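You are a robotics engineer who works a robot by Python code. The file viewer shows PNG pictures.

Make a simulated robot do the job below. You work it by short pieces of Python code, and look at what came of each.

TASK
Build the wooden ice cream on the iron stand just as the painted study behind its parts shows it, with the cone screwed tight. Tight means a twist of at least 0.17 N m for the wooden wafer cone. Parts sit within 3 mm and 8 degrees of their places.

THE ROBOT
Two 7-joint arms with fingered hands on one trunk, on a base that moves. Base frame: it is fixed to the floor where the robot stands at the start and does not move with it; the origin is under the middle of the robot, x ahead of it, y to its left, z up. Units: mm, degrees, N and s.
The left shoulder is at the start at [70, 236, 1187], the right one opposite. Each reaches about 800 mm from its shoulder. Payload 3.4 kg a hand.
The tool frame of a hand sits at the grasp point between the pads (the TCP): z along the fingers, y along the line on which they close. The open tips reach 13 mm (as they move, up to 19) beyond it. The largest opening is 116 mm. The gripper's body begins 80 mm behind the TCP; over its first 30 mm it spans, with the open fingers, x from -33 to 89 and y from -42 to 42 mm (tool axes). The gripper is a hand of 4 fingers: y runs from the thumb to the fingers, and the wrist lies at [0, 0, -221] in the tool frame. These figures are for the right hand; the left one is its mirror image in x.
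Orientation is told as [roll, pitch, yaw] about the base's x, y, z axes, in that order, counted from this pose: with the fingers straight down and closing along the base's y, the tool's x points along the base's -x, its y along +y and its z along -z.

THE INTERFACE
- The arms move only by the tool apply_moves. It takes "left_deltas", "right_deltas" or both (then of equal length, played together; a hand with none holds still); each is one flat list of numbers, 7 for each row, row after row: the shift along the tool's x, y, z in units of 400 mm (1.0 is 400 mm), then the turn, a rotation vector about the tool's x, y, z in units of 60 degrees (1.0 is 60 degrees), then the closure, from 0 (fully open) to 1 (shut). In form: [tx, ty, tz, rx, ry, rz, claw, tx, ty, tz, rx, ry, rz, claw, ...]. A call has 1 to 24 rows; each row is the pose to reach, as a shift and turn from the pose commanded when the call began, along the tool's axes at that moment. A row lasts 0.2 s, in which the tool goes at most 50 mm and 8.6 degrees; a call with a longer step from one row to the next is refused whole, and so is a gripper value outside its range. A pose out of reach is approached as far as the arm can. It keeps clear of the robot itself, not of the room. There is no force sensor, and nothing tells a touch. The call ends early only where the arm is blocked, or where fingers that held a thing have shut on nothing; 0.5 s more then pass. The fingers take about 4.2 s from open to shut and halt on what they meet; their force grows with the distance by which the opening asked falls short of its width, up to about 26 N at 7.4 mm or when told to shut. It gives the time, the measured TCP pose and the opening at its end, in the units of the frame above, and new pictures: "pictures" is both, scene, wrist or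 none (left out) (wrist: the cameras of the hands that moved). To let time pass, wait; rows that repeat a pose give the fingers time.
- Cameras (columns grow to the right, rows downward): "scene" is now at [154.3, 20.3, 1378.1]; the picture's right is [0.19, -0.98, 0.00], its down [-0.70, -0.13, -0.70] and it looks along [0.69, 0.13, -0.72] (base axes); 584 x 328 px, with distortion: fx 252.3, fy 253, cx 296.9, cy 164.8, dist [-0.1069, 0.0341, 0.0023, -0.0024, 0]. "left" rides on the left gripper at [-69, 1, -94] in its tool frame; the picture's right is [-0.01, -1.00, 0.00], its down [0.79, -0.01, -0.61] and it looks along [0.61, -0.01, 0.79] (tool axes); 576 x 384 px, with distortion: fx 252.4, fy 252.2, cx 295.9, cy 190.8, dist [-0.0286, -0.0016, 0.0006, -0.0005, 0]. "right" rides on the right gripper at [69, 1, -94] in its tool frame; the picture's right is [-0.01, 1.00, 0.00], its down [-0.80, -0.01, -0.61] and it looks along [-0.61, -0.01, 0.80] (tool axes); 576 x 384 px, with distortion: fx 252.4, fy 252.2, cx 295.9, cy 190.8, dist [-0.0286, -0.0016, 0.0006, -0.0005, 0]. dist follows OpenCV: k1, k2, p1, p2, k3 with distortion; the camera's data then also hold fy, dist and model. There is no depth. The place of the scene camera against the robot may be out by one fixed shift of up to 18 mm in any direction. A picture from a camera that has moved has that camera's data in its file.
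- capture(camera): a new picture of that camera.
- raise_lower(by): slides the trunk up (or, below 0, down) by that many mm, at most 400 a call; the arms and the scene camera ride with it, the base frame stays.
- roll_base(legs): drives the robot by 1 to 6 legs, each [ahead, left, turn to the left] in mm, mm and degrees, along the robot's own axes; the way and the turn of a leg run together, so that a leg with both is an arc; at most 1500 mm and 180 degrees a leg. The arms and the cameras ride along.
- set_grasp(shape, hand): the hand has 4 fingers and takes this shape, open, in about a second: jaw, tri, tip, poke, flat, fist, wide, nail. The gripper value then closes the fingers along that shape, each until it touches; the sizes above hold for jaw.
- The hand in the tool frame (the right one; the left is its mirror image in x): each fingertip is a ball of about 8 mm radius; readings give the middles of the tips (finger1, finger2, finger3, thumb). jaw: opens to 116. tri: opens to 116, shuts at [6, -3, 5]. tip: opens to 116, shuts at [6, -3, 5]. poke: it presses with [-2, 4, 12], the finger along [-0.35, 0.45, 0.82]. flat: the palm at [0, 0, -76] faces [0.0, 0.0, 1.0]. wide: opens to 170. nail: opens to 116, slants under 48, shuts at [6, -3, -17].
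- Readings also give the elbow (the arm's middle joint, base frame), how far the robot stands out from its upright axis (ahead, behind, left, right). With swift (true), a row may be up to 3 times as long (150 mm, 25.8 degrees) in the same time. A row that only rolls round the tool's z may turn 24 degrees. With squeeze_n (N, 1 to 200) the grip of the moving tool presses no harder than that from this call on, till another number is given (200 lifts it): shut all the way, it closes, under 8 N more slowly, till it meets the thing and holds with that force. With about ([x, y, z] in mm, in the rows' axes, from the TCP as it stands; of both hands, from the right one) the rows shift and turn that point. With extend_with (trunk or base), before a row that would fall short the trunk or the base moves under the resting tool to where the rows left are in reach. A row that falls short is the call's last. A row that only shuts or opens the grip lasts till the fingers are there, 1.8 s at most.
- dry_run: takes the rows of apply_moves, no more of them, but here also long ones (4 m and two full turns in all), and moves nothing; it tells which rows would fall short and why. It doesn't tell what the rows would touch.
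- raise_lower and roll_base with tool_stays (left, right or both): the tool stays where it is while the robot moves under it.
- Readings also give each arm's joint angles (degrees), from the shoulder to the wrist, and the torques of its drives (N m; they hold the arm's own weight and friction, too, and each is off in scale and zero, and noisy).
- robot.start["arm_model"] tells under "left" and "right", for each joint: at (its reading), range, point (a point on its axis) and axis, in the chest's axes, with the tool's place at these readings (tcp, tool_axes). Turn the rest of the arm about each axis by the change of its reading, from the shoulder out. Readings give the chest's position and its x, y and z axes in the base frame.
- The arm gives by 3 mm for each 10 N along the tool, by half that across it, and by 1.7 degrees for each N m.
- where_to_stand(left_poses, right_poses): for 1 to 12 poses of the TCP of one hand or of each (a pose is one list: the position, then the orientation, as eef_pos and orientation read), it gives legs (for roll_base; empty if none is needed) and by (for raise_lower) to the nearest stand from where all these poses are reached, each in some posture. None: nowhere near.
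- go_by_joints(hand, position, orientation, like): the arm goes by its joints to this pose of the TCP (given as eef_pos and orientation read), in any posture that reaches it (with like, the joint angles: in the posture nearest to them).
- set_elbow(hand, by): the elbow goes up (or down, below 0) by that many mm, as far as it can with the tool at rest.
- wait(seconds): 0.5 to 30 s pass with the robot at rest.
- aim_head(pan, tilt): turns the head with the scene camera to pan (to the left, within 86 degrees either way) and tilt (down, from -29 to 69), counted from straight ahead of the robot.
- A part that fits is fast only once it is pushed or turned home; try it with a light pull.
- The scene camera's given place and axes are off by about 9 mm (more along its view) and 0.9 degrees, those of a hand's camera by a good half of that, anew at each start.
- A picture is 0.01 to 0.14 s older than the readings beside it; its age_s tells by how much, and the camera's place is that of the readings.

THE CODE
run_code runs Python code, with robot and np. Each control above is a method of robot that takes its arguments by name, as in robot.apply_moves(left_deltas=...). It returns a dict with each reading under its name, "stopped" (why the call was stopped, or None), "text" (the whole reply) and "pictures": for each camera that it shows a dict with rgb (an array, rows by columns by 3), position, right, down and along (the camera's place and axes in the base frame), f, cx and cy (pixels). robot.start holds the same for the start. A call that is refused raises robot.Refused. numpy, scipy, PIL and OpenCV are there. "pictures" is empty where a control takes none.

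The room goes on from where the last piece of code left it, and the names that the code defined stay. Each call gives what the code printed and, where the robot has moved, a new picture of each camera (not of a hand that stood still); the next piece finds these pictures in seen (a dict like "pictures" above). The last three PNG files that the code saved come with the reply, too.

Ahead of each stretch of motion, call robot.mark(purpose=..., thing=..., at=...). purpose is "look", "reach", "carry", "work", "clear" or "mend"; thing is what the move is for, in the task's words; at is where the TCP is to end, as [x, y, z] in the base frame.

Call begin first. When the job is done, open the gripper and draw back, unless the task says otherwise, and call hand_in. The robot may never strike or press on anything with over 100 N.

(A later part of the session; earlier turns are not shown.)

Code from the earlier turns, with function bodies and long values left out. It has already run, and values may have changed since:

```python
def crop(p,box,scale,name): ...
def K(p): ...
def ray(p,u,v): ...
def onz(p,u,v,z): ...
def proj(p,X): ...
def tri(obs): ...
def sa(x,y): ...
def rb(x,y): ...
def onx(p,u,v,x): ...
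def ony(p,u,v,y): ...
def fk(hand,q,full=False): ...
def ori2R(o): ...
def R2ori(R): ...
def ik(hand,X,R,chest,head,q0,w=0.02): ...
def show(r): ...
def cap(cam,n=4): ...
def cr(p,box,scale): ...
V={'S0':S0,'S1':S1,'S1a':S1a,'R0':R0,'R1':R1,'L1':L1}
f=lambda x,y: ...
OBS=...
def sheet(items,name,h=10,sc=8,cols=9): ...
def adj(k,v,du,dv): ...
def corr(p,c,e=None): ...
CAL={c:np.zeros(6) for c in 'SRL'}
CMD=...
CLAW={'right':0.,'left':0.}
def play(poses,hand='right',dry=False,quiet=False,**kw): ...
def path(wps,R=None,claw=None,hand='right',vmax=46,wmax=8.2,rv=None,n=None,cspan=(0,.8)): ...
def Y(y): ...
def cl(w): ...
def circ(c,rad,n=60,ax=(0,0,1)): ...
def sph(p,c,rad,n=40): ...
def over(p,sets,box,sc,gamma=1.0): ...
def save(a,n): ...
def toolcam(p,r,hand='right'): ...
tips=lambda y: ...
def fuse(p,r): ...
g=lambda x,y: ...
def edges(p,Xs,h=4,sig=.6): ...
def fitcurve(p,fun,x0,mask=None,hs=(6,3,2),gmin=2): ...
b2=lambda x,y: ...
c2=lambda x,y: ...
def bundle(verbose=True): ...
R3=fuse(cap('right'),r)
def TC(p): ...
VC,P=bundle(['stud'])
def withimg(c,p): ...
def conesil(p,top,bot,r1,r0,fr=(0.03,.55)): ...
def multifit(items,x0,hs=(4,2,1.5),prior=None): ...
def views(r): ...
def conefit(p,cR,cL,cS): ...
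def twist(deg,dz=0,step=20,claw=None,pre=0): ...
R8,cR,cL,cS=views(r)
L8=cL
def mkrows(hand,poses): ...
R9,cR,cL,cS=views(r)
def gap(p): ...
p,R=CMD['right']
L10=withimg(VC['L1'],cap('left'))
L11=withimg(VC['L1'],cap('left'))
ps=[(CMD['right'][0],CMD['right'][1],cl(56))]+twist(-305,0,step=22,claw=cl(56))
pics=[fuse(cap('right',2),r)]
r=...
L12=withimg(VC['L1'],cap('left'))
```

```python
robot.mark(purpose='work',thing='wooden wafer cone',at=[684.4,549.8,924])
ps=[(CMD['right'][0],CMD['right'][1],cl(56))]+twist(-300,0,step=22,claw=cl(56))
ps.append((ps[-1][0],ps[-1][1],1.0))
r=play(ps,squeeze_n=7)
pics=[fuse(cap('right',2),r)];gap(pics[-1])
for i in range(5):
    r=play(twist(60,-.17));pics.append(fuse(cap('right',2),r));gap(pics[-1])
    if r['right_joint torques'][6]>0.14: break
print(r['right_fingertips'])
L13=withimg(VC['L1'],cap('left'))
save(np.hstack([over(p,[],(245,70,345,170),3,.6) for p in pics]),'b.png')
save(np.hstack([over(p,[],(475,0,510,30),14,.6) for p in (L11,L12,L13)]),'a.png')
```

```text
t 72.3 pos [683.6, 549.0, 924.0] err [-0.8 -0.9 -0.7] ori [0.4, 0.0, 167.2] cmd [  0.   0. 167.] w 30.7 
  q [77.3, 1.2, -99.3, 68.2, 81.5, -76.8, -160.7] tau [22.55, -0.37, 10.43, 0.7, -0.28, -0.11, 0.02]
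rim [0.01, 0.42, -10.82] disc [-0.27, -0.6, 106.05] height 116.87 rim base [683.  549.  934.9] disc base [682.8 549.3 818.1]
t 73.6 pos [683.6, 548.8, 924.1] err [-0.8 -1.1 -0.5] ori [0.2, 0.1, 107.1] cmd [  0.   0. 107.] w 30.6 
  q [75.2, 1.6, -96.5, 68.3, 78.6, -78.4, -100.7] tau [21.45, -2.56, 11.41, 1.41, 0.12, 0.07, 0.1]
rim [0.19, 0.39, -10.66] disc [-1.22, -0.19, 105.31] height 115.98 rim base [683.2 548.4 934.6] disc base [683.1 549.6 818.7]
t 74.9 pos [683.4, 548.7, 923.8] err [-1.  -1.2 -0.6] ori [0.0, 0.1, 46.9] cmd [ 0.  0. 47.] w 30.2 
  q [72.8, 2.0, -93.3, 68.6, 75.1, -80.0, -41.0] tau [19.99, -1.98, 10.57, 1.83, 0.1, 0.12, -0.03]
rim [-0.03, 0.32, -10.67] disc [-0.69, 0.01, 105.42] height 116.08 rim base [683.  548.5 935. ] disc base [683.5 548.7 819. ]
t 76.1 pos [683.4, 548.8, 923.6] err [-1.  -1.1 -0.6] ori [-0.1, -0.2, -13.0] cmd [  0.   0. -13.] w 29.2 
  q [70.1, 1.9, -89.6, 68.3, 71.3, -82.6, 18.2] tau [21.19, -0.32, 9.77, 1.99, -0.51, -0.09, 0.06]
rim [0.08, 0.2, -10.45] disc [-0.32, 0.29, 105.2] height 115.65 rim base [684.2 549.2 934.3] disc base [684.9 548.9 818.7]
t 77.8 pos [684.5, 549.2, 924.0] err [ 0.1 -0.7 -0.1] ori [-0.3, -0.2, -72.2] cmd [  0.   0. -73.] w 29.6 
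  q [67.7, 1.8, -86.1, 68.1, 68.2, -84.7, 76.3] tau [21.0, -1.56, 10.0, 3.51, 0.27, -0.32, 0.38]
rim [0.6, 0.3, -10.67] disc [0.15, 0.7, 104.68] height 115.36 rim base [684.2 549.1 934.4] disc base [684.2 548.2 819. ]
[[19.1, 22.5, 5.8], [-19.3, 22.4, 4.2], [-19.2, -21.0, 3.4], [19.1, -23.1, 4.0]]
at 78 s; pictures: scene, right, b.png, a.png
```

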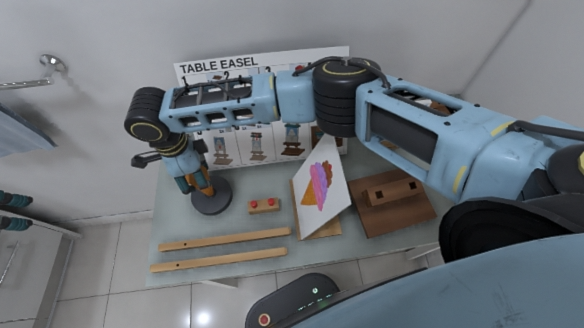

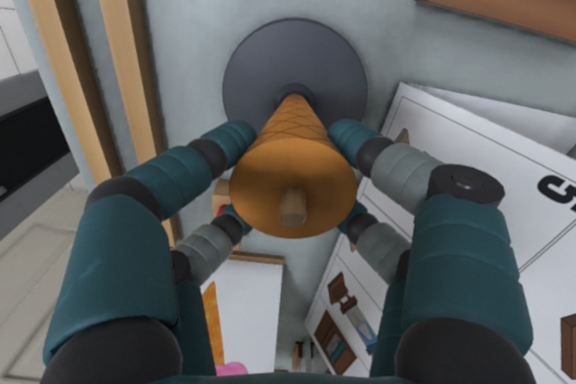

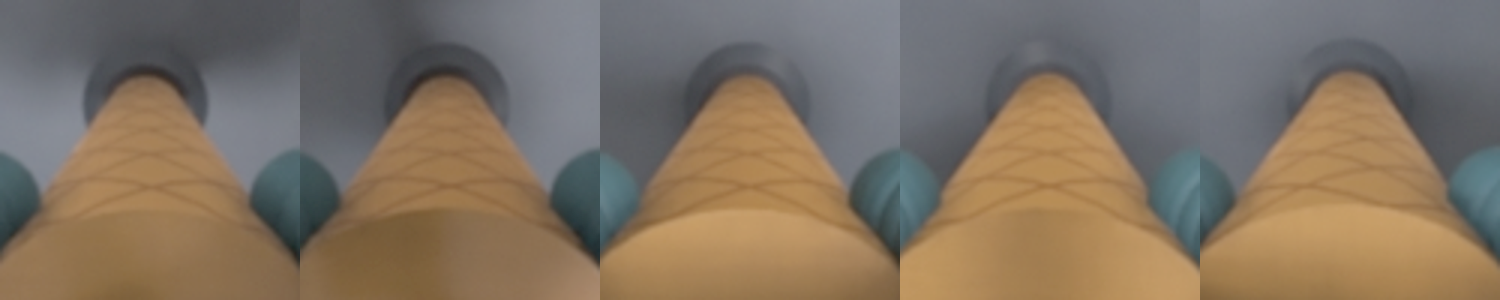

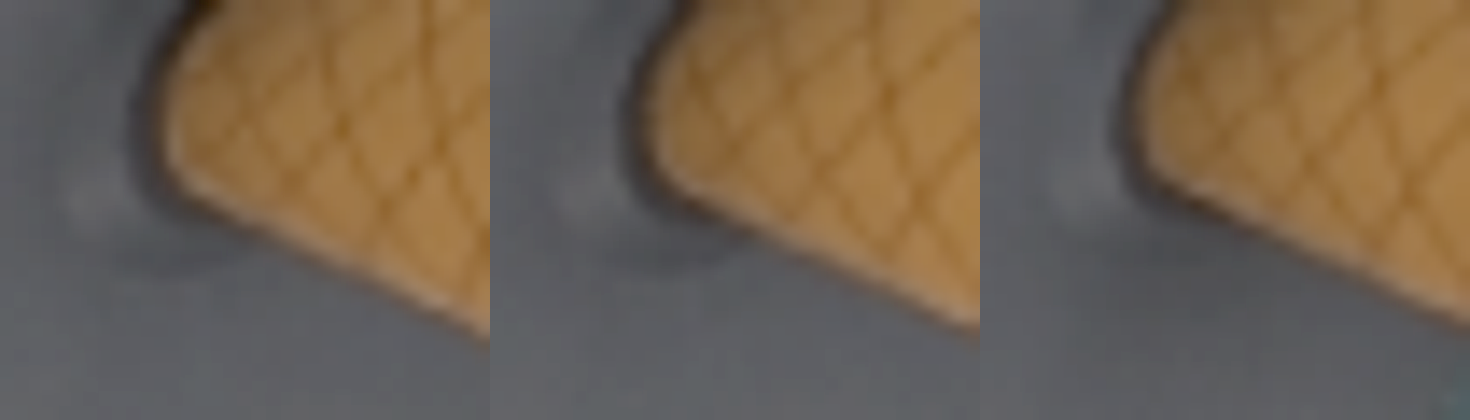

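```python
robot.mark(purpose='clear',thing='wooden wafer cone',at=[684.4,549.8,985])
p,R=CMD['right']
CLAW['right']=cl(58)
ps=[(p,R,cl(58))]+path([p+[0,0,61]],None,None,vmax=32)
r=play(ps)
R14=fuse(cap('right'),r);r14=r
cR=corr(R14,CAL['R'])
print('rim',fitcurve(cR,lambda x:circ(x[:3],26.1),[684,549,934.5]))
print('disc',fitcurve(cR,lambda x:circ(x[:3],55.8,120),[684,549,819],hs=(3,1.5),mask=lambda e:(e[:,1]<100)))
robot.mark(purpose='reach',thing='pink scoop',at=[769.8,-241.7,822])
ps=path([[700,470,1065],[735,245,1105],[760,-60,1040],[769,-215,950],[769.8,-241.7,890]],Y(5),None,vmax=48)
print(len(ps));d=robot.dry_run(right_deltas=mkrows('right',ps));print(d['text'])
if 'every row is in reach' in d['text']:
    r=play(ps);print(r['right_elbow'])
    R15=fuse(cap('right'),r);r15=r
    crop(R15,(0,0,576,384),2.5,'a.png');crop(R14,(0,0,576,384),2,'b.png')
```

```text
t 80.5 pos [684.7, 548.0, 984.9] err [ 0.3 -1.9 -0.2] ori [-0.4, -0.2, -72.7] cmd [  0.   0. -73.] w 58.1 
  q [72.2, 3.1, -81.6, 73.2, 71.0, -91.8, 78.7] tau [17.68, -2.04, 8.33, 1.91, 0.15, 0.1, -0.02]
rim (array([684.8, 548.8, 933.8]), 0.02283057162842919, 60)
disc (array([684.9, 548. , 818.2]), 0.022926832031538447, 72)
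21
every row is in reach
right fingertips at the last pose, as now bent (base frame): [[747.0, -208.0, 886.0], [785.0, -205.0, 886.0], [791.0, -278.0, 887.0], [754.0, -282.0, 886.0]]
t 86.1 pos [768.5, -242.0, 889.7] err [-1.3 -0.3 -0.3] ori [0.0, 0.2, 5.0] cmd [0. 0. 5.] w 58.1 
  q [71.7, 106.4, -115.0, 73.2, 110.8, -51.8, -109.1] tau [-0.1, 5.02, 7.05, -2.22, 0.04, -0.04, 0.01]
[540.4, -154.8, 1291.5]
at 86 s; pictures: scene, right, a.png, b.png
```

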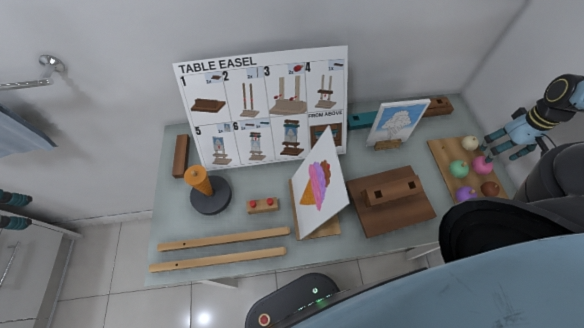

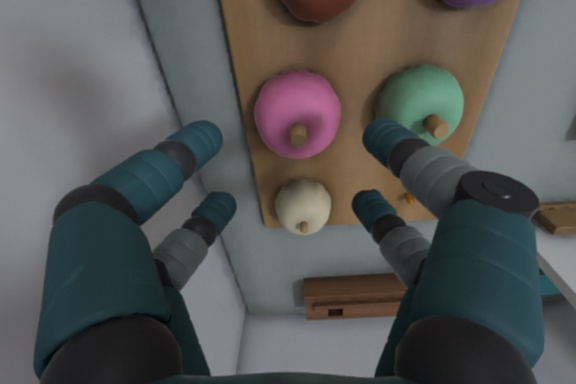

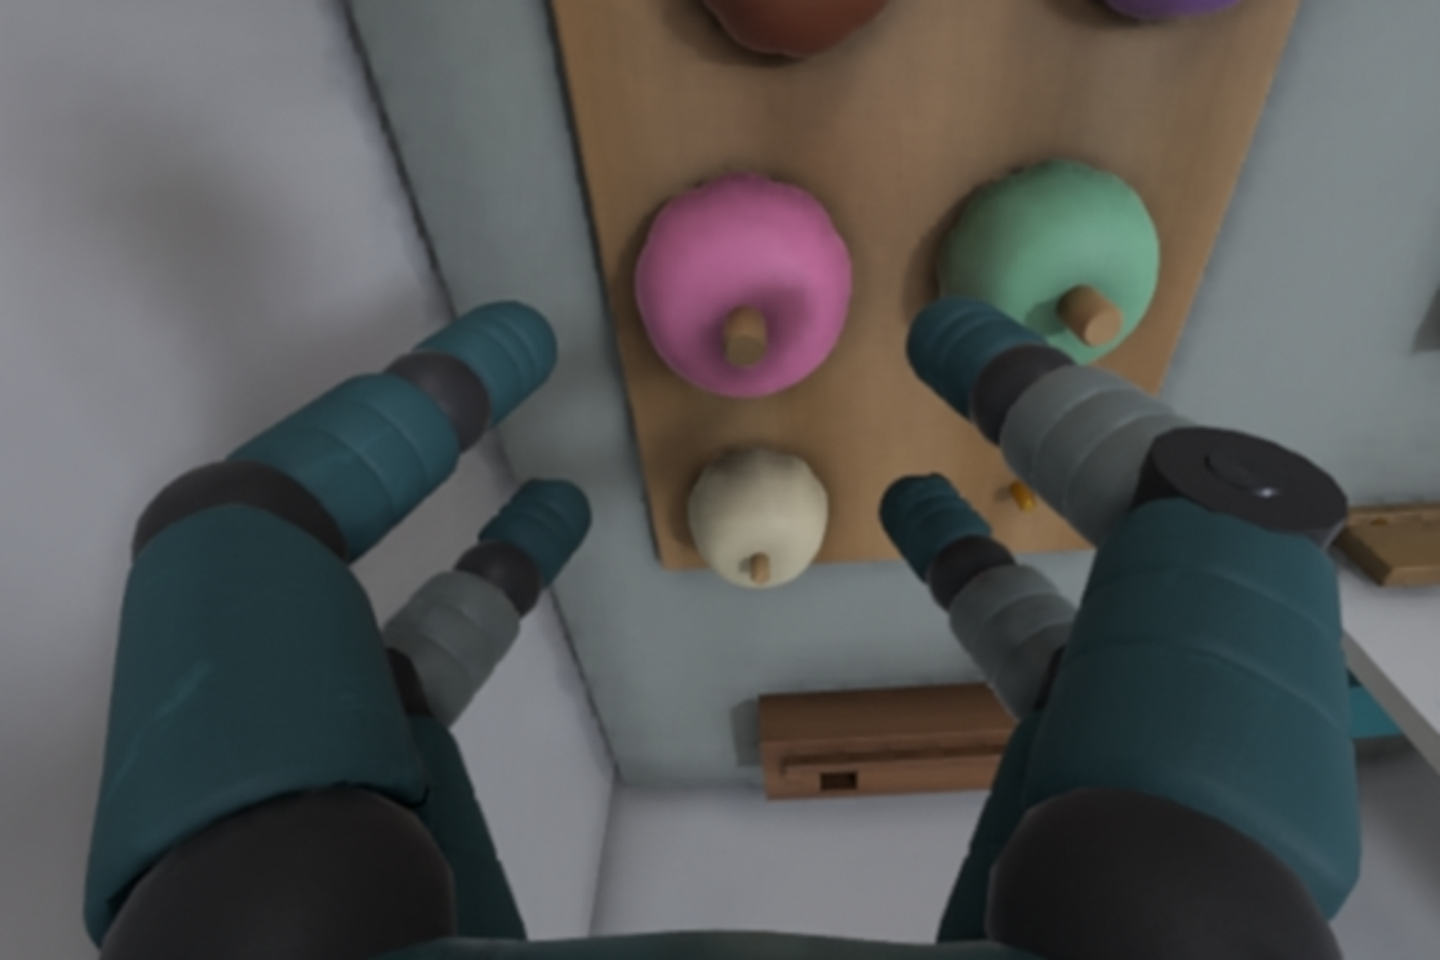

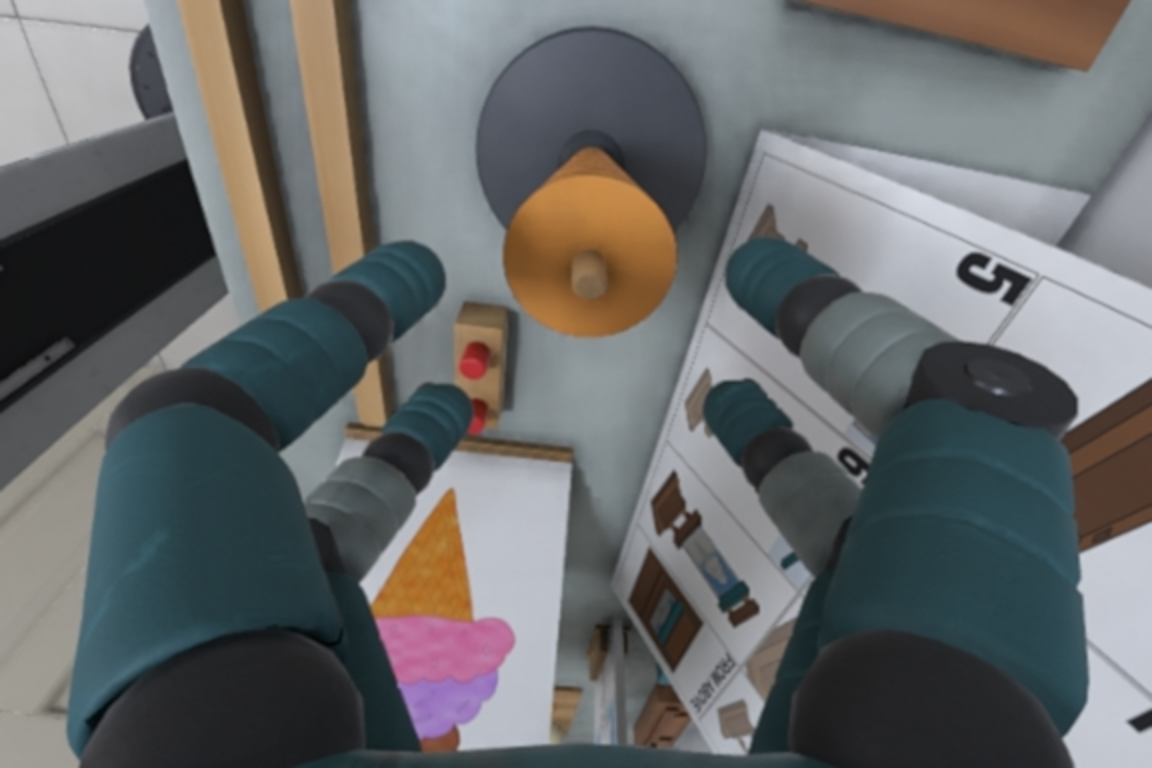

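```python
V['R15']=R15
OBS['pinkpeg']['R15']=f(744,348);OBS['vanpeg']['R15']=f(760,576);OBS['bh2']['R15']=f(838,780);OBS['boardBR']['R15']=f(664,571)
OBS['greenpeg']={'R15':f(1103,327),'S2':c2(364,742),'R0':rb(390,454)[1:]}
VC,P=bundle(['pinkpeg','vanpeg','greenpeg','purppeg','brownpeg','cherry','boardBR','boardBL','bh2','rim','stud'])
cR=VC['R15'];c=P['pinkpeg']
print(fitcurve(cR,lambda x:circ([x[0],x[1],c[2]],x[2],24),[c[0],c[1],4.3],hs=(2,1)))
sets=[circ(c,4.3,16),circ(c-[0,0,13],5,16),circ([c[0],c[1],815],27,50),circ([c[0],c[1],806],25,50)]
save(np.hstack([over(cR,sets,(243,58,353,168),7,.7),over(VC['R0'],sets,(200,188,244,232),17.5,.7)]),'a.png')
crop(R15,(260,165,350,245),10,'b.png')
sheet([(k+' '+v,V[v],uv) for k in ['pinkpeg','vanpeg','greenpeg','boardBR'] for v,uv in OBS[k].items()],'c.png')
```

```text
S [-4.87, 1.83, 13.39, -0.83, -0.42, -0.11] [1.56, 2.11, 1.09, 0.17, 0.12, 0.1]
R [1.17, 1.09, 4.73, -0.41, -0.06, 0.22] [0.44, 0.4, 0.6, 0.09, 0.1, 0.09]
L [1.56, -0.38, -0.96, 0.09, 0.16, 0.18] [1.96, 1.95, 2.25, 0.27, 0.23, 0.23]
stud [683.5 549.1 839.6] [0.5 0.6 1.3] {'R1': 0.2, 'L1': 0.1, 'S1a': 0.3, 'S2': 0.3, 'R4': 0.0}
rim [ 835.2 -137.6  912. ] [0.7 0.5 1.3] {'R2': 0.0, 'R0': 0.2, 'S2': 0.3}
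vanpeg [ 847.7 -229.1  843.8] [0.7 0.5 1.1] {'R2': 0.2, 'S2': 0.4, 'R0': 0.1, 'R3': 0.2, 'R15': 0.1}
boardBL [864.8 -96.1 803. ] [2.5 1.1 2.5] {'S2': 0.4, 'R0': 0.3, 'S0': 0.1}
bh2 [1013.5 -173.9  823.6] [1.6 0.7 1.4] {'R2': 0.4, 'S2': 0.7, 'R0': 0.5, 'R15': 0.2}
pinkpeg [ 768.9 -240.1  847.6] [0.9 0.5 1.6] {'S2': 0.2, 'R0': 0.2, 'S0': 0.1, 'R15': 0.0}
purppeg [ 674.  -156.5  848.3] [1.5 1.  2.2] {'S2': 0.2, 'R0': 0.0, 'S0': 0.2}
brownpeg [ 689.7 -234.2  845. ] [1.8 1.6 2.7] {'S2': 0.1, 'R0': 0.1}
cherry [ 633.6 -216.6  814.7] [3.8 2.4 6.1] {'S0': 0.2, 'R0': 0.1}
boardBR [ 887.5 -262.4  805.4] [1.  0.7 1.4] {'R2': 0.3, 'R3': 0.2, 'R15': 0.3}
greenpeg [ 756.6 -159.9  849.3] [0.6 0.6 1.1] {'R15': 0.0, 'S2': 0.6, 'R0': 0.4}
(array([ 769.7, -239.9,    4.1]), 0.3444199442196615, 24)
at 86 s; pictures: a.png, b.png, c.png
```

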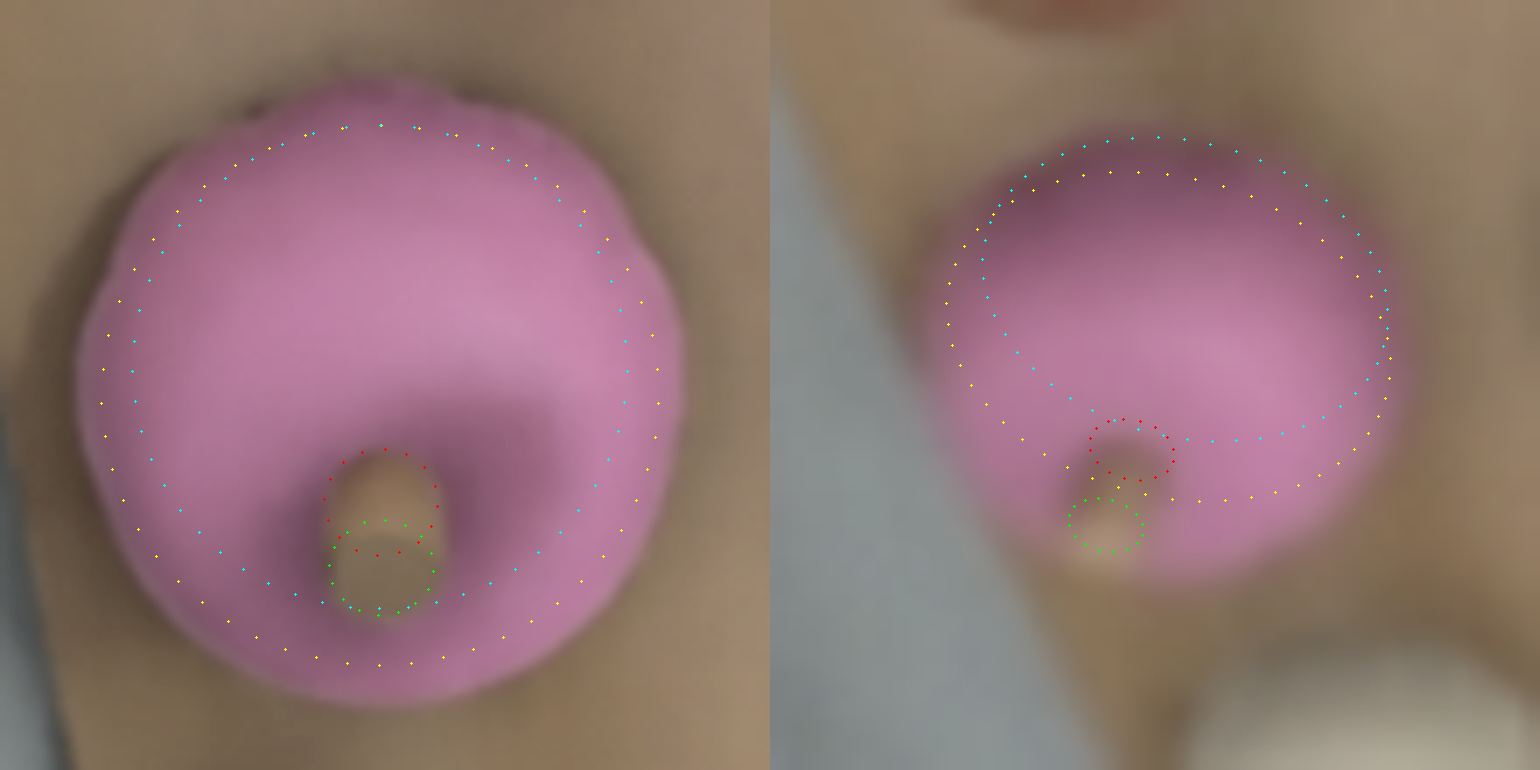

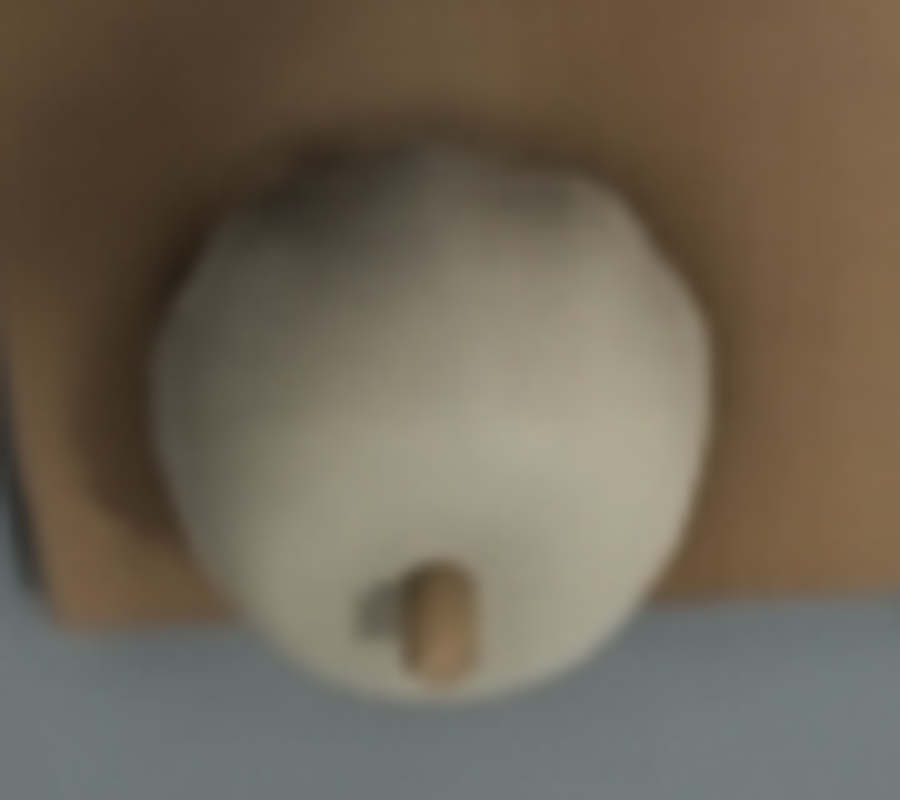

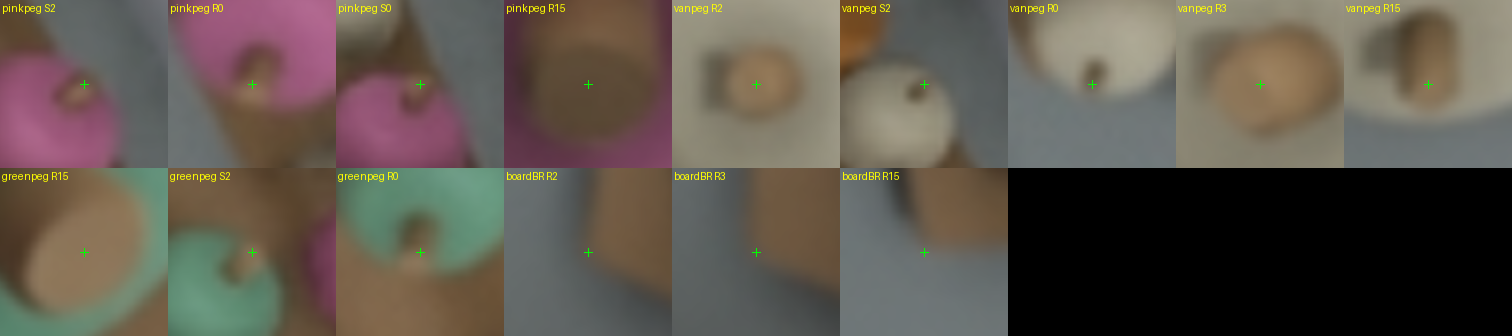

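```python
robot.mark(purpose='reach',thing='pink scoop',at=[769,-240,821.5])
print(R15['tcp'])
ps=path([[769.2,-240.2,850],[769,-240,821.5]],None,cl(62),vmax=28,cspan=(0,.3))
ps.append((ps[-1][0],ps[-1][1],1.0))
r=play(ps,squeeze_n=14);print(r['right_fingertips'])
R16=fuse(cap('right'),r);r16=r
T=TC(R16)
sets=[circ([0,0,-28.5],4.2,16),circ([0,0,-14.5],5,16),circ([0,0,7],29.5,50)]
save(over(T,sets,(190,70,400,260),5,.7),'a.png')
```

```text
[ 769.5 -242.3  889.7]
t 89.6 pos [768.5, -241.8, 823.9] err [-0.5 -1.8  2.4] ori [0.0, 0.2, 5.0] cmd [0. 0. 5.] w 39.4 
  q [71.0, 93.3, -132.6, 62.2, 131.9, -39.7, -119.2] tau [1.66, 4.02, 4.22, -4.38, 0.17, 0.14, -0.05]
[[18.4, 27.5, 5.1], [-18.9, 27.3, 4.3], [-18.7, -27.4, 3.9], [19.7, -26.3, 4.0]]
at 90 s; pictures: scene, right, a.png
```

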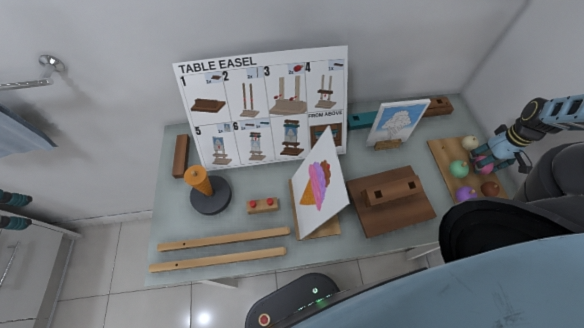

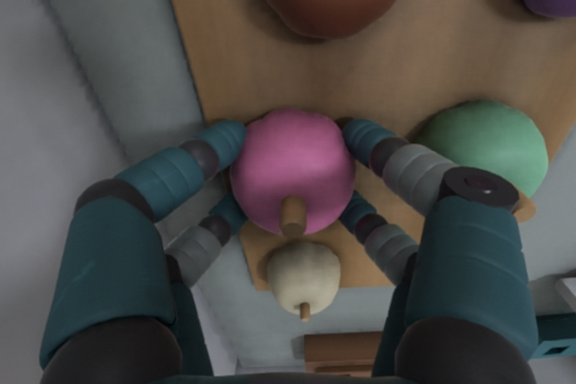

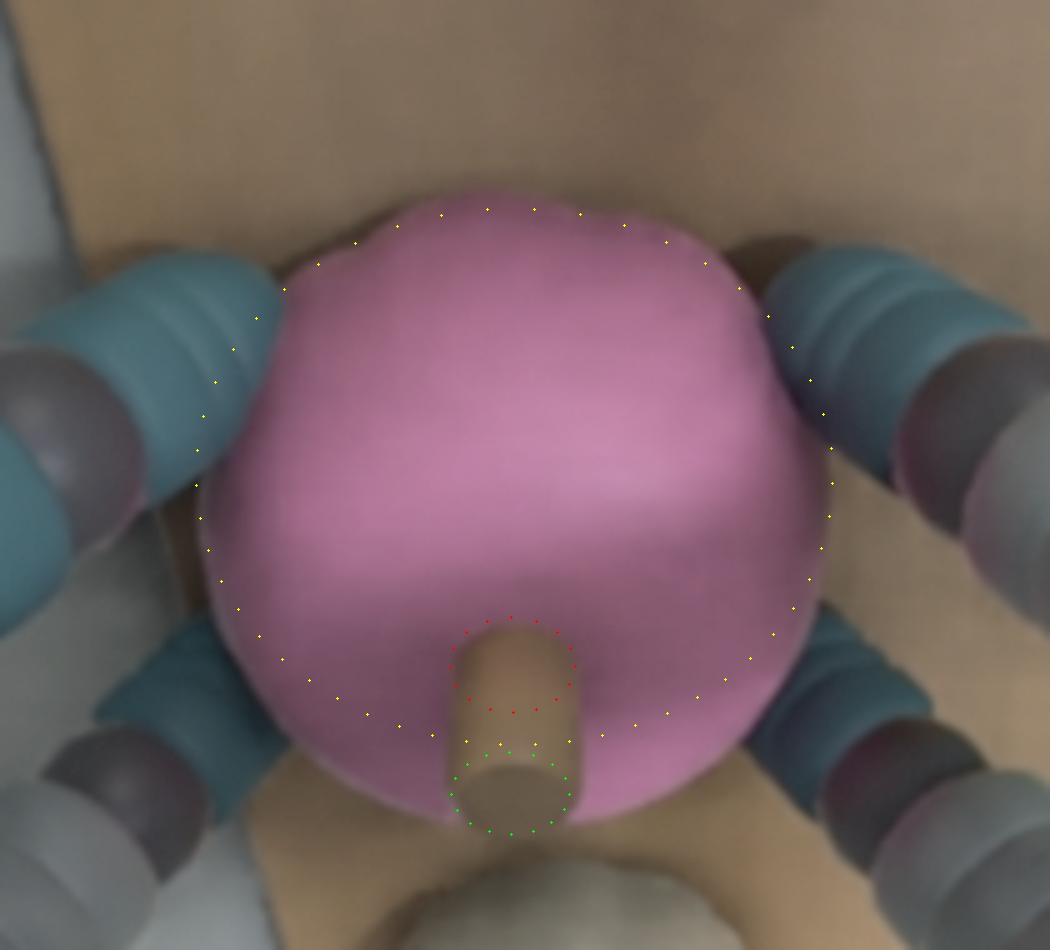

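```python
robot.mark(purpose='carry',thing='pink scoop',at=[684.6,550,952])
p=CMD['right'][0]
ps=[(p+[0,0,6],CMD['right'][1],1.0)]+path([p+[0,0,55],[765,-170,1000],[735,245,1115],[692,510,1070],[684.6,550,988]],Y(20),None,vmax=49)
print(len(ps));print(np.array([p[0] for p in ps]))
d=robot.dry_run(right_deltas=mkrows('right',ps[-24:]));print(d['text'])
```

```text
24
[[ 769.  -240.   827.5]
 [ 769.  -240.   837.5]
 [ 769.  -240.   869.4]
 [ 768.5 -231.5  916.1]
 [ 767.3 -208.7  958.1]
 [ 765.4 -177.4  994.1]
 [ 763.1 -137.6 1020.5]
 [ 760.5  -94.9 1041.8]
 [ 757.8  -50.5 1059.7]
 [ 754.9   -5.2 1074.8]
 [ 751.8   40.8 1087.5]
 [ 748.5   87.4 1098. ]
 [ 744.9  134.5 1106.2]
 [ 741.   181.8 1111.9]
 [ 736.6  229.4 1114.8]
 [ 731.3  277.  1114.3]
 [ 724.6  324.3 1111.3]
 [ 717.   371.2 1106.1]
 [ 708.9  417.8 1098.6]
 [ 700.5  463.7 1087.8]
 [ 692.4  507.8 1071.2]
 [ 687.5  534.9 1033.3]
 [ 685.5  545.5 1003.3]
 [ 684.6  550.   988. ]]
every row is in reach
right fingertips at the last pose, as now bent (base frame): [[656.0, 568.0, 984.0], [693.0, 580.0, 985.0], [711.0, 529.0, 985.0], [675.0, 518.0, 985.0]]
at 90 s; pictures: scene
```

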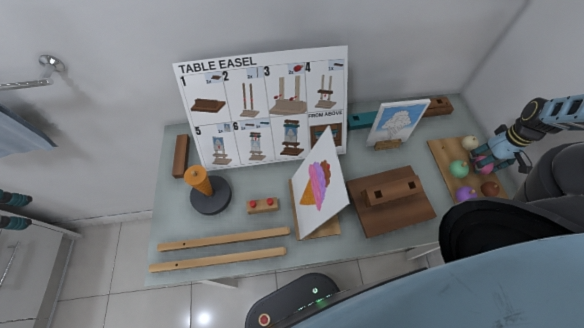

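```python
r=play(ps);print(r['right_fingertips'])
R17,cR,cL,cS=views(r);r17=r;L17=cL;S17=cS
T=TC(R17);h=R17['tcp'][2];print(R17['tcp'])
sets=[circ([-1,0,-27],4.2,16),circ([-1,0,-13],5,16),circ([-1,0,9],29.8,50),circ([0,0,h-934.3],26.1),circ([0,0,h-819],55.8)]
save(over(T,sets,(190,10,400,260),4.5,.7),'a.png')
save(np.hstack([over(cL,[],(496,0,576,80),8,.6),over(cS,[],(155,130,235,210),8,.6)]),'b.png')
```

```text
t 95.8 pos [682.4, 548.5, 987.4] err [-2.2 -1.5 -0.6] ori [0.1, 0.1, 20.0] cmd [ 0.  0. 20.] w 36.7 
  q [74.1, 3.7, -83.7, 74.3, 73.2, -90.3, -12.9] tau [18.79, -0.92, 9.2, 1.73, 0.27, -0.07, -0.06]
[[18.4, 27.5, 5.1], [-19.2, 24.1, 4.4], [-18.7, -27.4, 3.9], [18.5, -23.5, 3.7]]
[682.4 548.7 987.4]
at 96 s; pictures: scene, right, a.png, b.png
```

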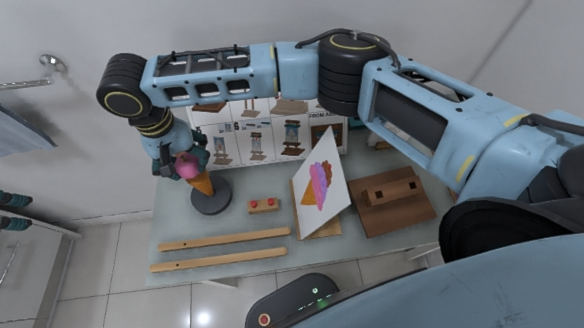

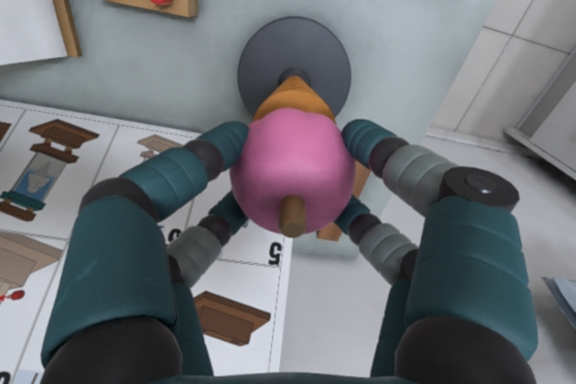

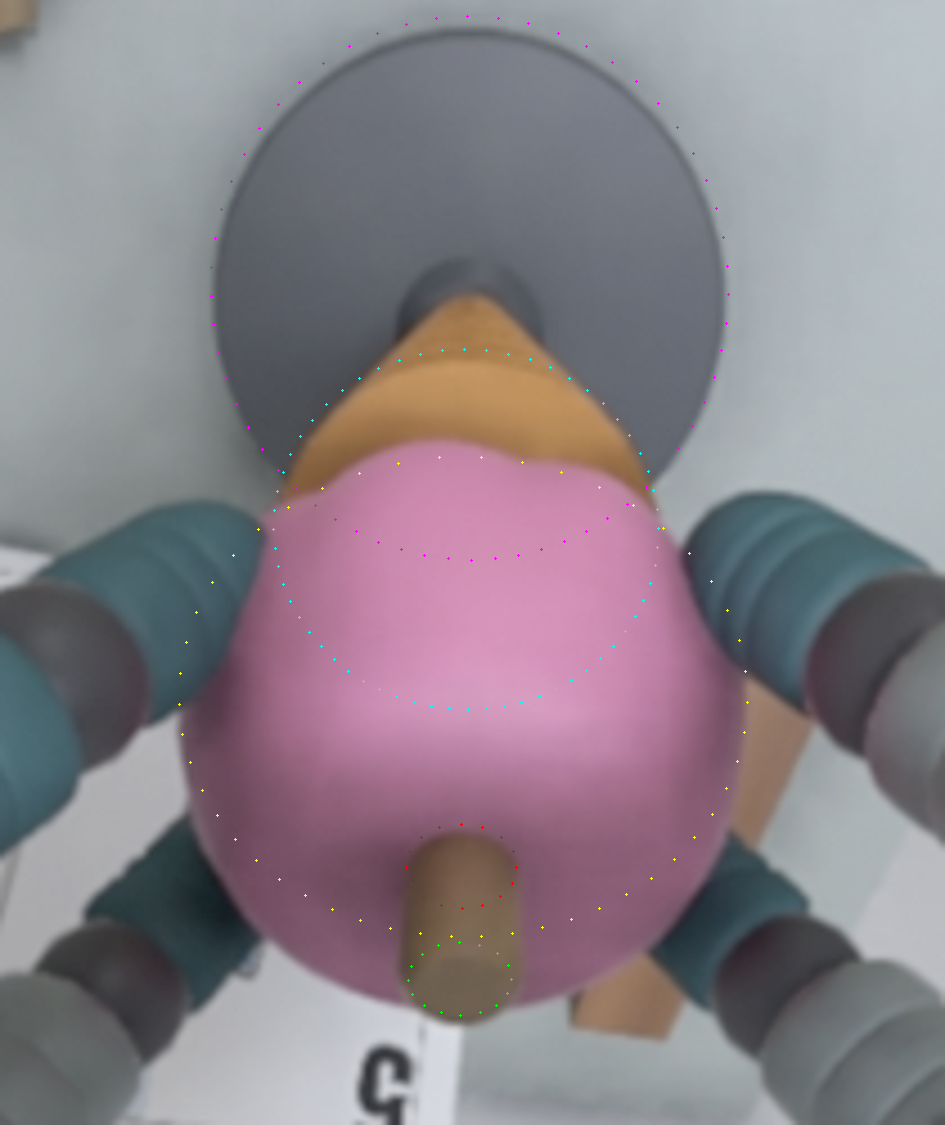

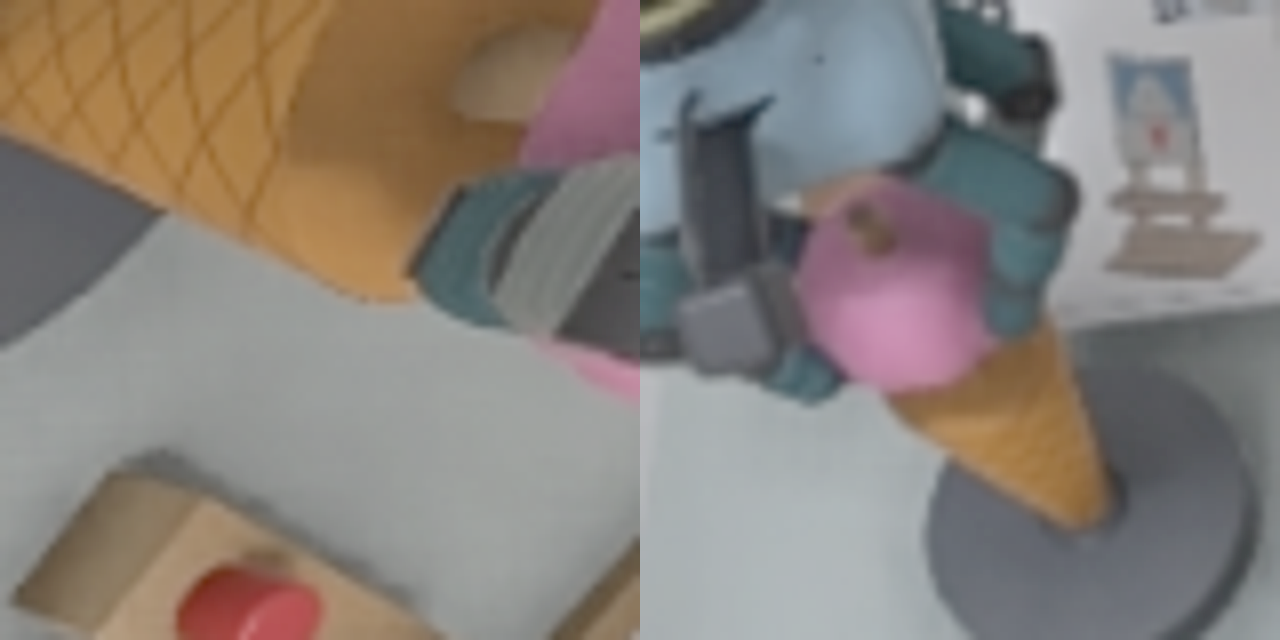

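```python
def pegsil(p,top,rad=5,rt=4.1,L=14,ch=2.5,down=np.array([0,0,1.])):
    # outline of a dowel: convex hull of its three circles, as 3D points
    X=np.vstack([circ(top,rt,72),circ(top+down*ch,rad,72),circ(top+down*L,rad,72)])
    from scipy.spatial import ConvexHull
    H=X[ConvexHull(proj(p,X)).vertices];uv=proj(p,H)
    H=np.roll(H,-uv[:,1].argmin(),0);H=np.vstack([H,H[:1]]);d=np.r_[0,np.cumsum(np.linalg.norm(np.diff(proj(p,H),axis=0),axis=1))]
    t=np.linspace(0,d[-1],48,endpoint=False)
    return np.stack([np.interp(t,d,H[:,j]) for j in range(3)],1)-top
ims=[]
for p,x0 in ((R3,[-.5,.4,-22.5]),(R8,[0,.2,-23.2]),(R16,[-.5,0,-27.6]),(R17,[-.5,0,-27.6])):
    T=TC(p);O=pegsil(T,np.array(x0))
    x,e,n=fitcurve(T,lambda x:x+O,x0,hs=(2.5,1.5,1),gmin=1);print(np.round(x,2).tolist(),e,n)
    ims.append(over(T,[x+O],(268,175,318,245),8,.6))
save(np.hstack(ims),'a.png')
for p in (R3,R8): print('rim',np.round(fitcurve(TC(p),lambda x:circ(x[:3],26.1),[0,0,-8],hs=(3,2))[0],2).tolist())
T=TC(R17)
print('rim',fitcurve(T,lambda x:circ([x[0],x[1],h-934.3],26.1,120),[-1.5,0],hs=(2,1),mask=lambda e:e[:,1]<116))
print('rim',fitcurve(T,lambda x:circ(x,26.1,120),[-1.5,0,h-934.3],hs=(2,1),mask=lambda e:e[:,1]<116))
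print('disc',fitcurve(T,lambda x:circ(x,55.8,120),[-1.5,0,h-819],hs=(3,1.5),mask=lambda e:e[:,1]<105))
```

```text
[-1.06, 0.64, -21.57] 0.22939320978783412 48
[-0.2, 0.36, -22.56] 0.2779913565547084 48
[0.04, 0.28, -29.32] 0.2336360988648194 48
[-0.23, 0.07, -28.89] 0.04050529539236281 48
rim [-0.6, 0.49, -8.19]
rim [-0.14, 0.2, -9.19]
rim (array([-1.4,  0.3]), 0.2427843685310438, 43)
rim (array([-1.6,  0.3, 53.8]), 0.21255437687132392, 43)
disc (array([ -2. ,  -0.1, 169.6]), 0.04709684642555108, 75)
at 96 s; pictures: a.png
```

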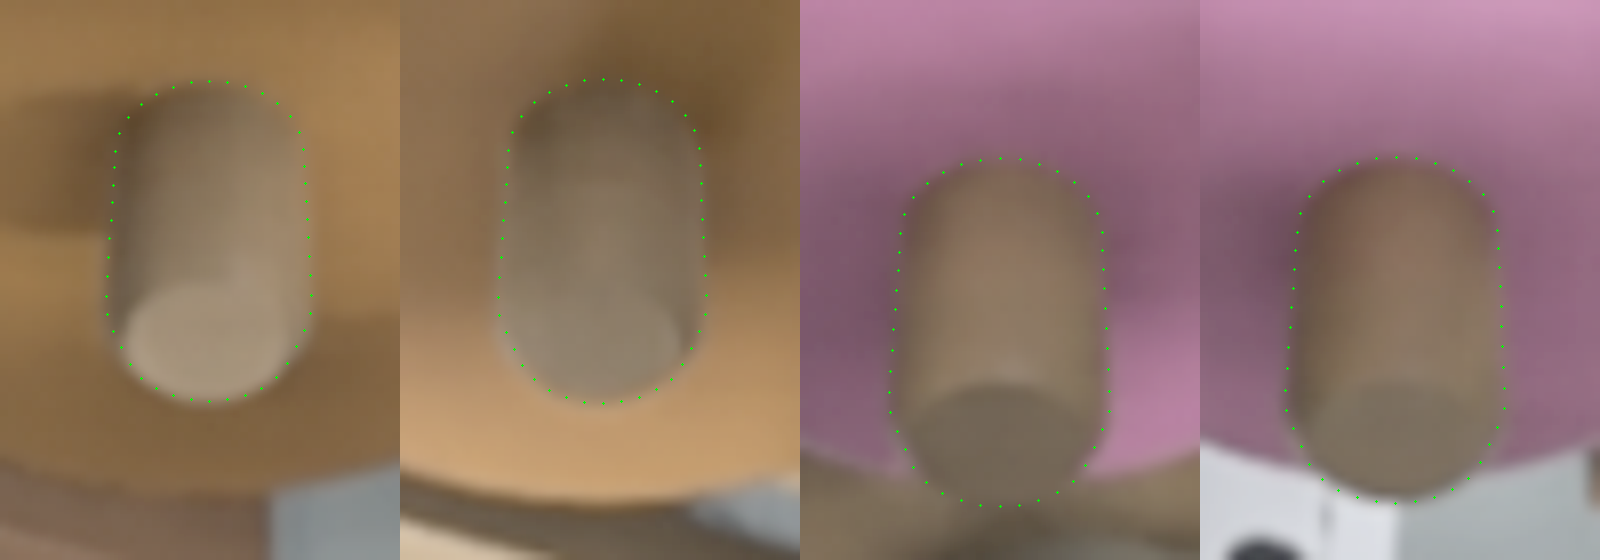

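```python
p=CMD['right'][0]+R17['R']@[-1.5,.2,0]
def chk(r,zref=934,rad=26.1):
    q=fuse(cap('right',3),r);T=TC(q);x0=np.array([-.2,0,-29.])
    O=pegsil(T,x0);x=fitcurve(T,lambda x:x+O,x0,hs=(4,2,1),gmin=1)[0]
    d=fitcurve(T,lambda x:circ(x,55.8,120),[-.5,0,q['tcp'][2]-818.5],hs=(4,1.5),mask=lambda e:e[:,1]<100)[0]
    print('   tcp',q['tcp'],'peg',x,'disc',d,'peg top over disc',round(d[2]-x[2],1))
    return q
r=play(path([[p[0],p[1],972],[p[0],p[1],956]],vmax=7))
R18=chk(r)
if R18['tcp'][2]-956<2.2:
    robot.mark(purpose='work',thing='pink scoop',at=[p[0],p[1],945])
    r=play(path([[p[0],p[1],945]],vmax=3.5));R19=chk(r)
print(r['right_fingertips'])
```

```text
t 97.6 pos [683.4, 548.9, 958.1] err [-2.5 -1.8  2.1] ori [0.1, 0.1, 20.0] cmd [ 0.  0. 20.] w 37.8 
  q [72.4, 2.8, -86.7, 71.0, 72.6, -86.3, -14.3] tau [17.9, -0.97, 8.22, 0.41, -0.51, 0.24, -0.1]
   tcp [683.9 549.2 957.7] peg [ -0.   -0.1 -29.1] disc [  0.   -0.5 139.2] peg top over disc 168.3
t 98.9 pos [685.3, 549.7, 949.7] err [-0.6 -1.   4.7] ori [0.1, 0.1, 20.0] cmd [ 0.  0. 20.] w 39.8 
  q [71.6, 2.7, -87.1, 70.4, 71.9, -85.5, -14.6] tau [14.87, -1.2, 6.17, 0.86, 0.03, -0.05, -0.09]
   tcp [685.9 549.8 948.8] peg [  0.1   0.2 -29. ] disc [  0.1  -0.1 130.5] peg top over disc 159.5
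[[19.1, 28.3, 3.7], [-18.4, 27.4, 3.4], [-18.7, -27.4, 3.9], [19.4, -27.7, 4.4]]
at 99 s; pictures: scene, right
```

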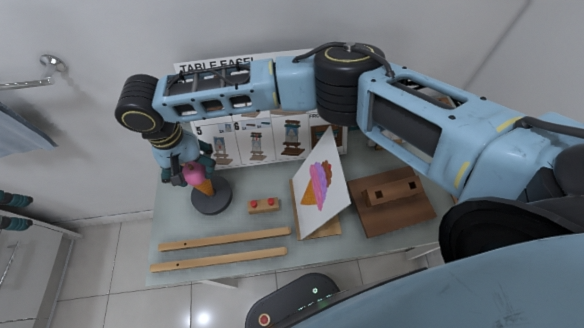

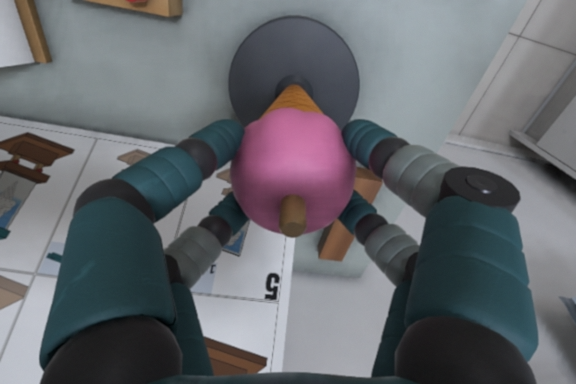

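```python
robot.mark(purpose='work',thing='pink scoop',at=[p[0],p[1],942])
p=CMD['right'][0].copy();p[0]-=.5
r=play(path([[p[0],p[1],942]],vmax=2));R20=chk(r)
r=play(path([[p[0],p[1],951.5]],vmax=3.5));R21=chk(r);print(r['right_fingertips'])
```

```text
t 99.7 pos [685.2, 549.8, 949.2] err [-0.2 -0.9  7.2] ori [0.2, 0.0, 20.0] cmd [ 0.  0. 20.] w 39.6 
  q [71.5, 2.5, -87.1, 70.1, 71.8, -85.4, -14.7] tau [9.48, -1.25, 3.02, 0.98, 0.46, 0.2, -0.05]
   tcp [685.  549.6 949.4] peg [  0.1   0.2 -29.6] disc [  0.1  -0.3 129.8] peg top over disc 159.4
t 100.8 pos [683.5, 549.5, 951.9] err [-1.9 -1.2  0.4] ori [0.1, 0.0, 20.0] cmd [ 0.  0. 20.] w 39.6 
  q [71.8, 2.8, -86.8, 71.0, 71.9, -86.0, -14.2] tau [18.65, -2.6, 8.86, 1.76, 0.31, -0.02, -0.1]
   tcp [683.4 549.3 952. ] peg [  0.    0.2 -28.8] disc [ -0.4  -0.5 133.7] peg top over disc 162.5
[[19.1, 28.3, 3.7], [-18.4, 27.4, 3.4], [-18.7, -27.4, 3.9], [19.4, -27.7, 4.4]]
at 101 s; pictures: scene, right
```

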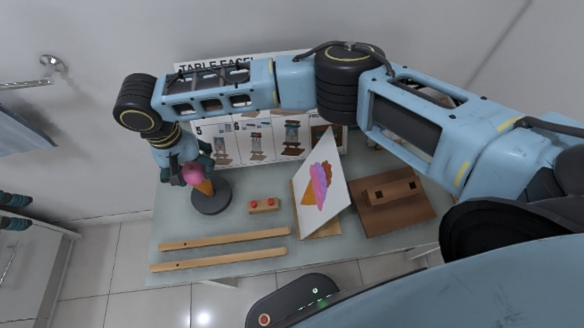

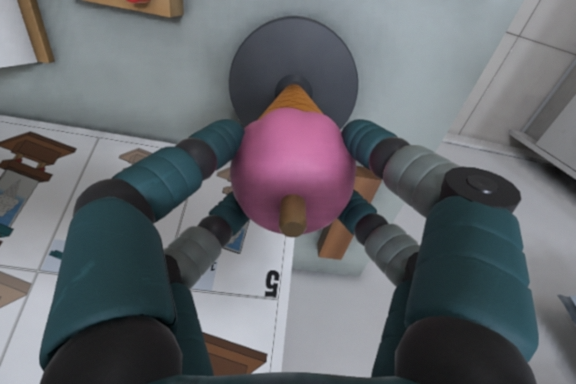

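```python
robot.mark(purpose='work',thing='pink scoop',at=[p[0],p[1],940])
La=withimg(VC['L1'],cap('left'))
ps=path([[p[0],p[1],969]],vmax=8)
Rr=CMD['right'][1]
ps+=[(np.array([p[0],p[1],z]),Rr,1.0) for z in (967,963,959,955,952,950)]
r=play(ps);chk(r)
r=play([(np.array([p[0],p[1],z]),Rr,1.0) for z in (947.5,945,942.5,940.5,939.5)],squeeze_n=20);chk(r)
Lb=withimg(VC['L1'],cap('left'))
r=play([(np.array([p[0],p[1],z]),Rr,1.0) for z in (943,946,948,949,949.7)]);chk(r)
Lc=withimg(VC['L1'],cap('left'))
save(np.hstack([over(q,[],(516,0,576,60),9,.6) for q in (La,Lb,Lc)]),'a.png')
```

```text
t 103.2 pos [685.4, 549.5, 951.2] err [-0.  -1.2  1.2] ori [0.1, 0.1, 20.0] cmd [ 0.  0. 20.] w 39.6 
  q [71.4, 2.8, -86.5, 70.9, 71.5, -86.0, -14.3] tau [17.56, -1.16, 8.3, 2.46, 0.09, 0.07, 0.02]
   tcp [685.  549.5 951. ] peg [  0.1   0.2 -28.9] disc [ -0.6  -0.4 132.3] peg top over disc 161.2
t 104.7 pos [684.2, 549.6, 947.8] err [-1.2 -1.1  8.3] ori [0.1, -0.3, 20.0] cmd [ 0.  0. 20.] w 40.2 
  q [71.1, 2.2, -86.6, 69.7, 71.1, -85.7, -14.9] tau [7.25, -1.7, 1.22, 0.38, 0.52, 0.36, -0.05]
   tcp [684.4 549.7 948.1] peg [  0.    0.2 -30. ] disc [  0.2  -0.3 129.5] peg top over disc 159.5
t 106.2 pos [685.4, 549.5, 951.0] err [-0.  -1.2  1.3] ori [-0.1, 0.0, 20.0] cmd [ 0.  0. 20.] w 40.2 
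  q [71.3, 2.4, -86.4, 70.4, 71.3, -86.4, -14.5] tau [18.93, -2.25, 8.57, 2.44, 0.26, 0.02, -0.06]
   tcp [685.5 549.4 950.3] peg [  0.    0.2 -29.2] disc [ -0.1   0.6 132.1] peg top over disc 161.3
at 106 s; pictures: scene, a.png
```

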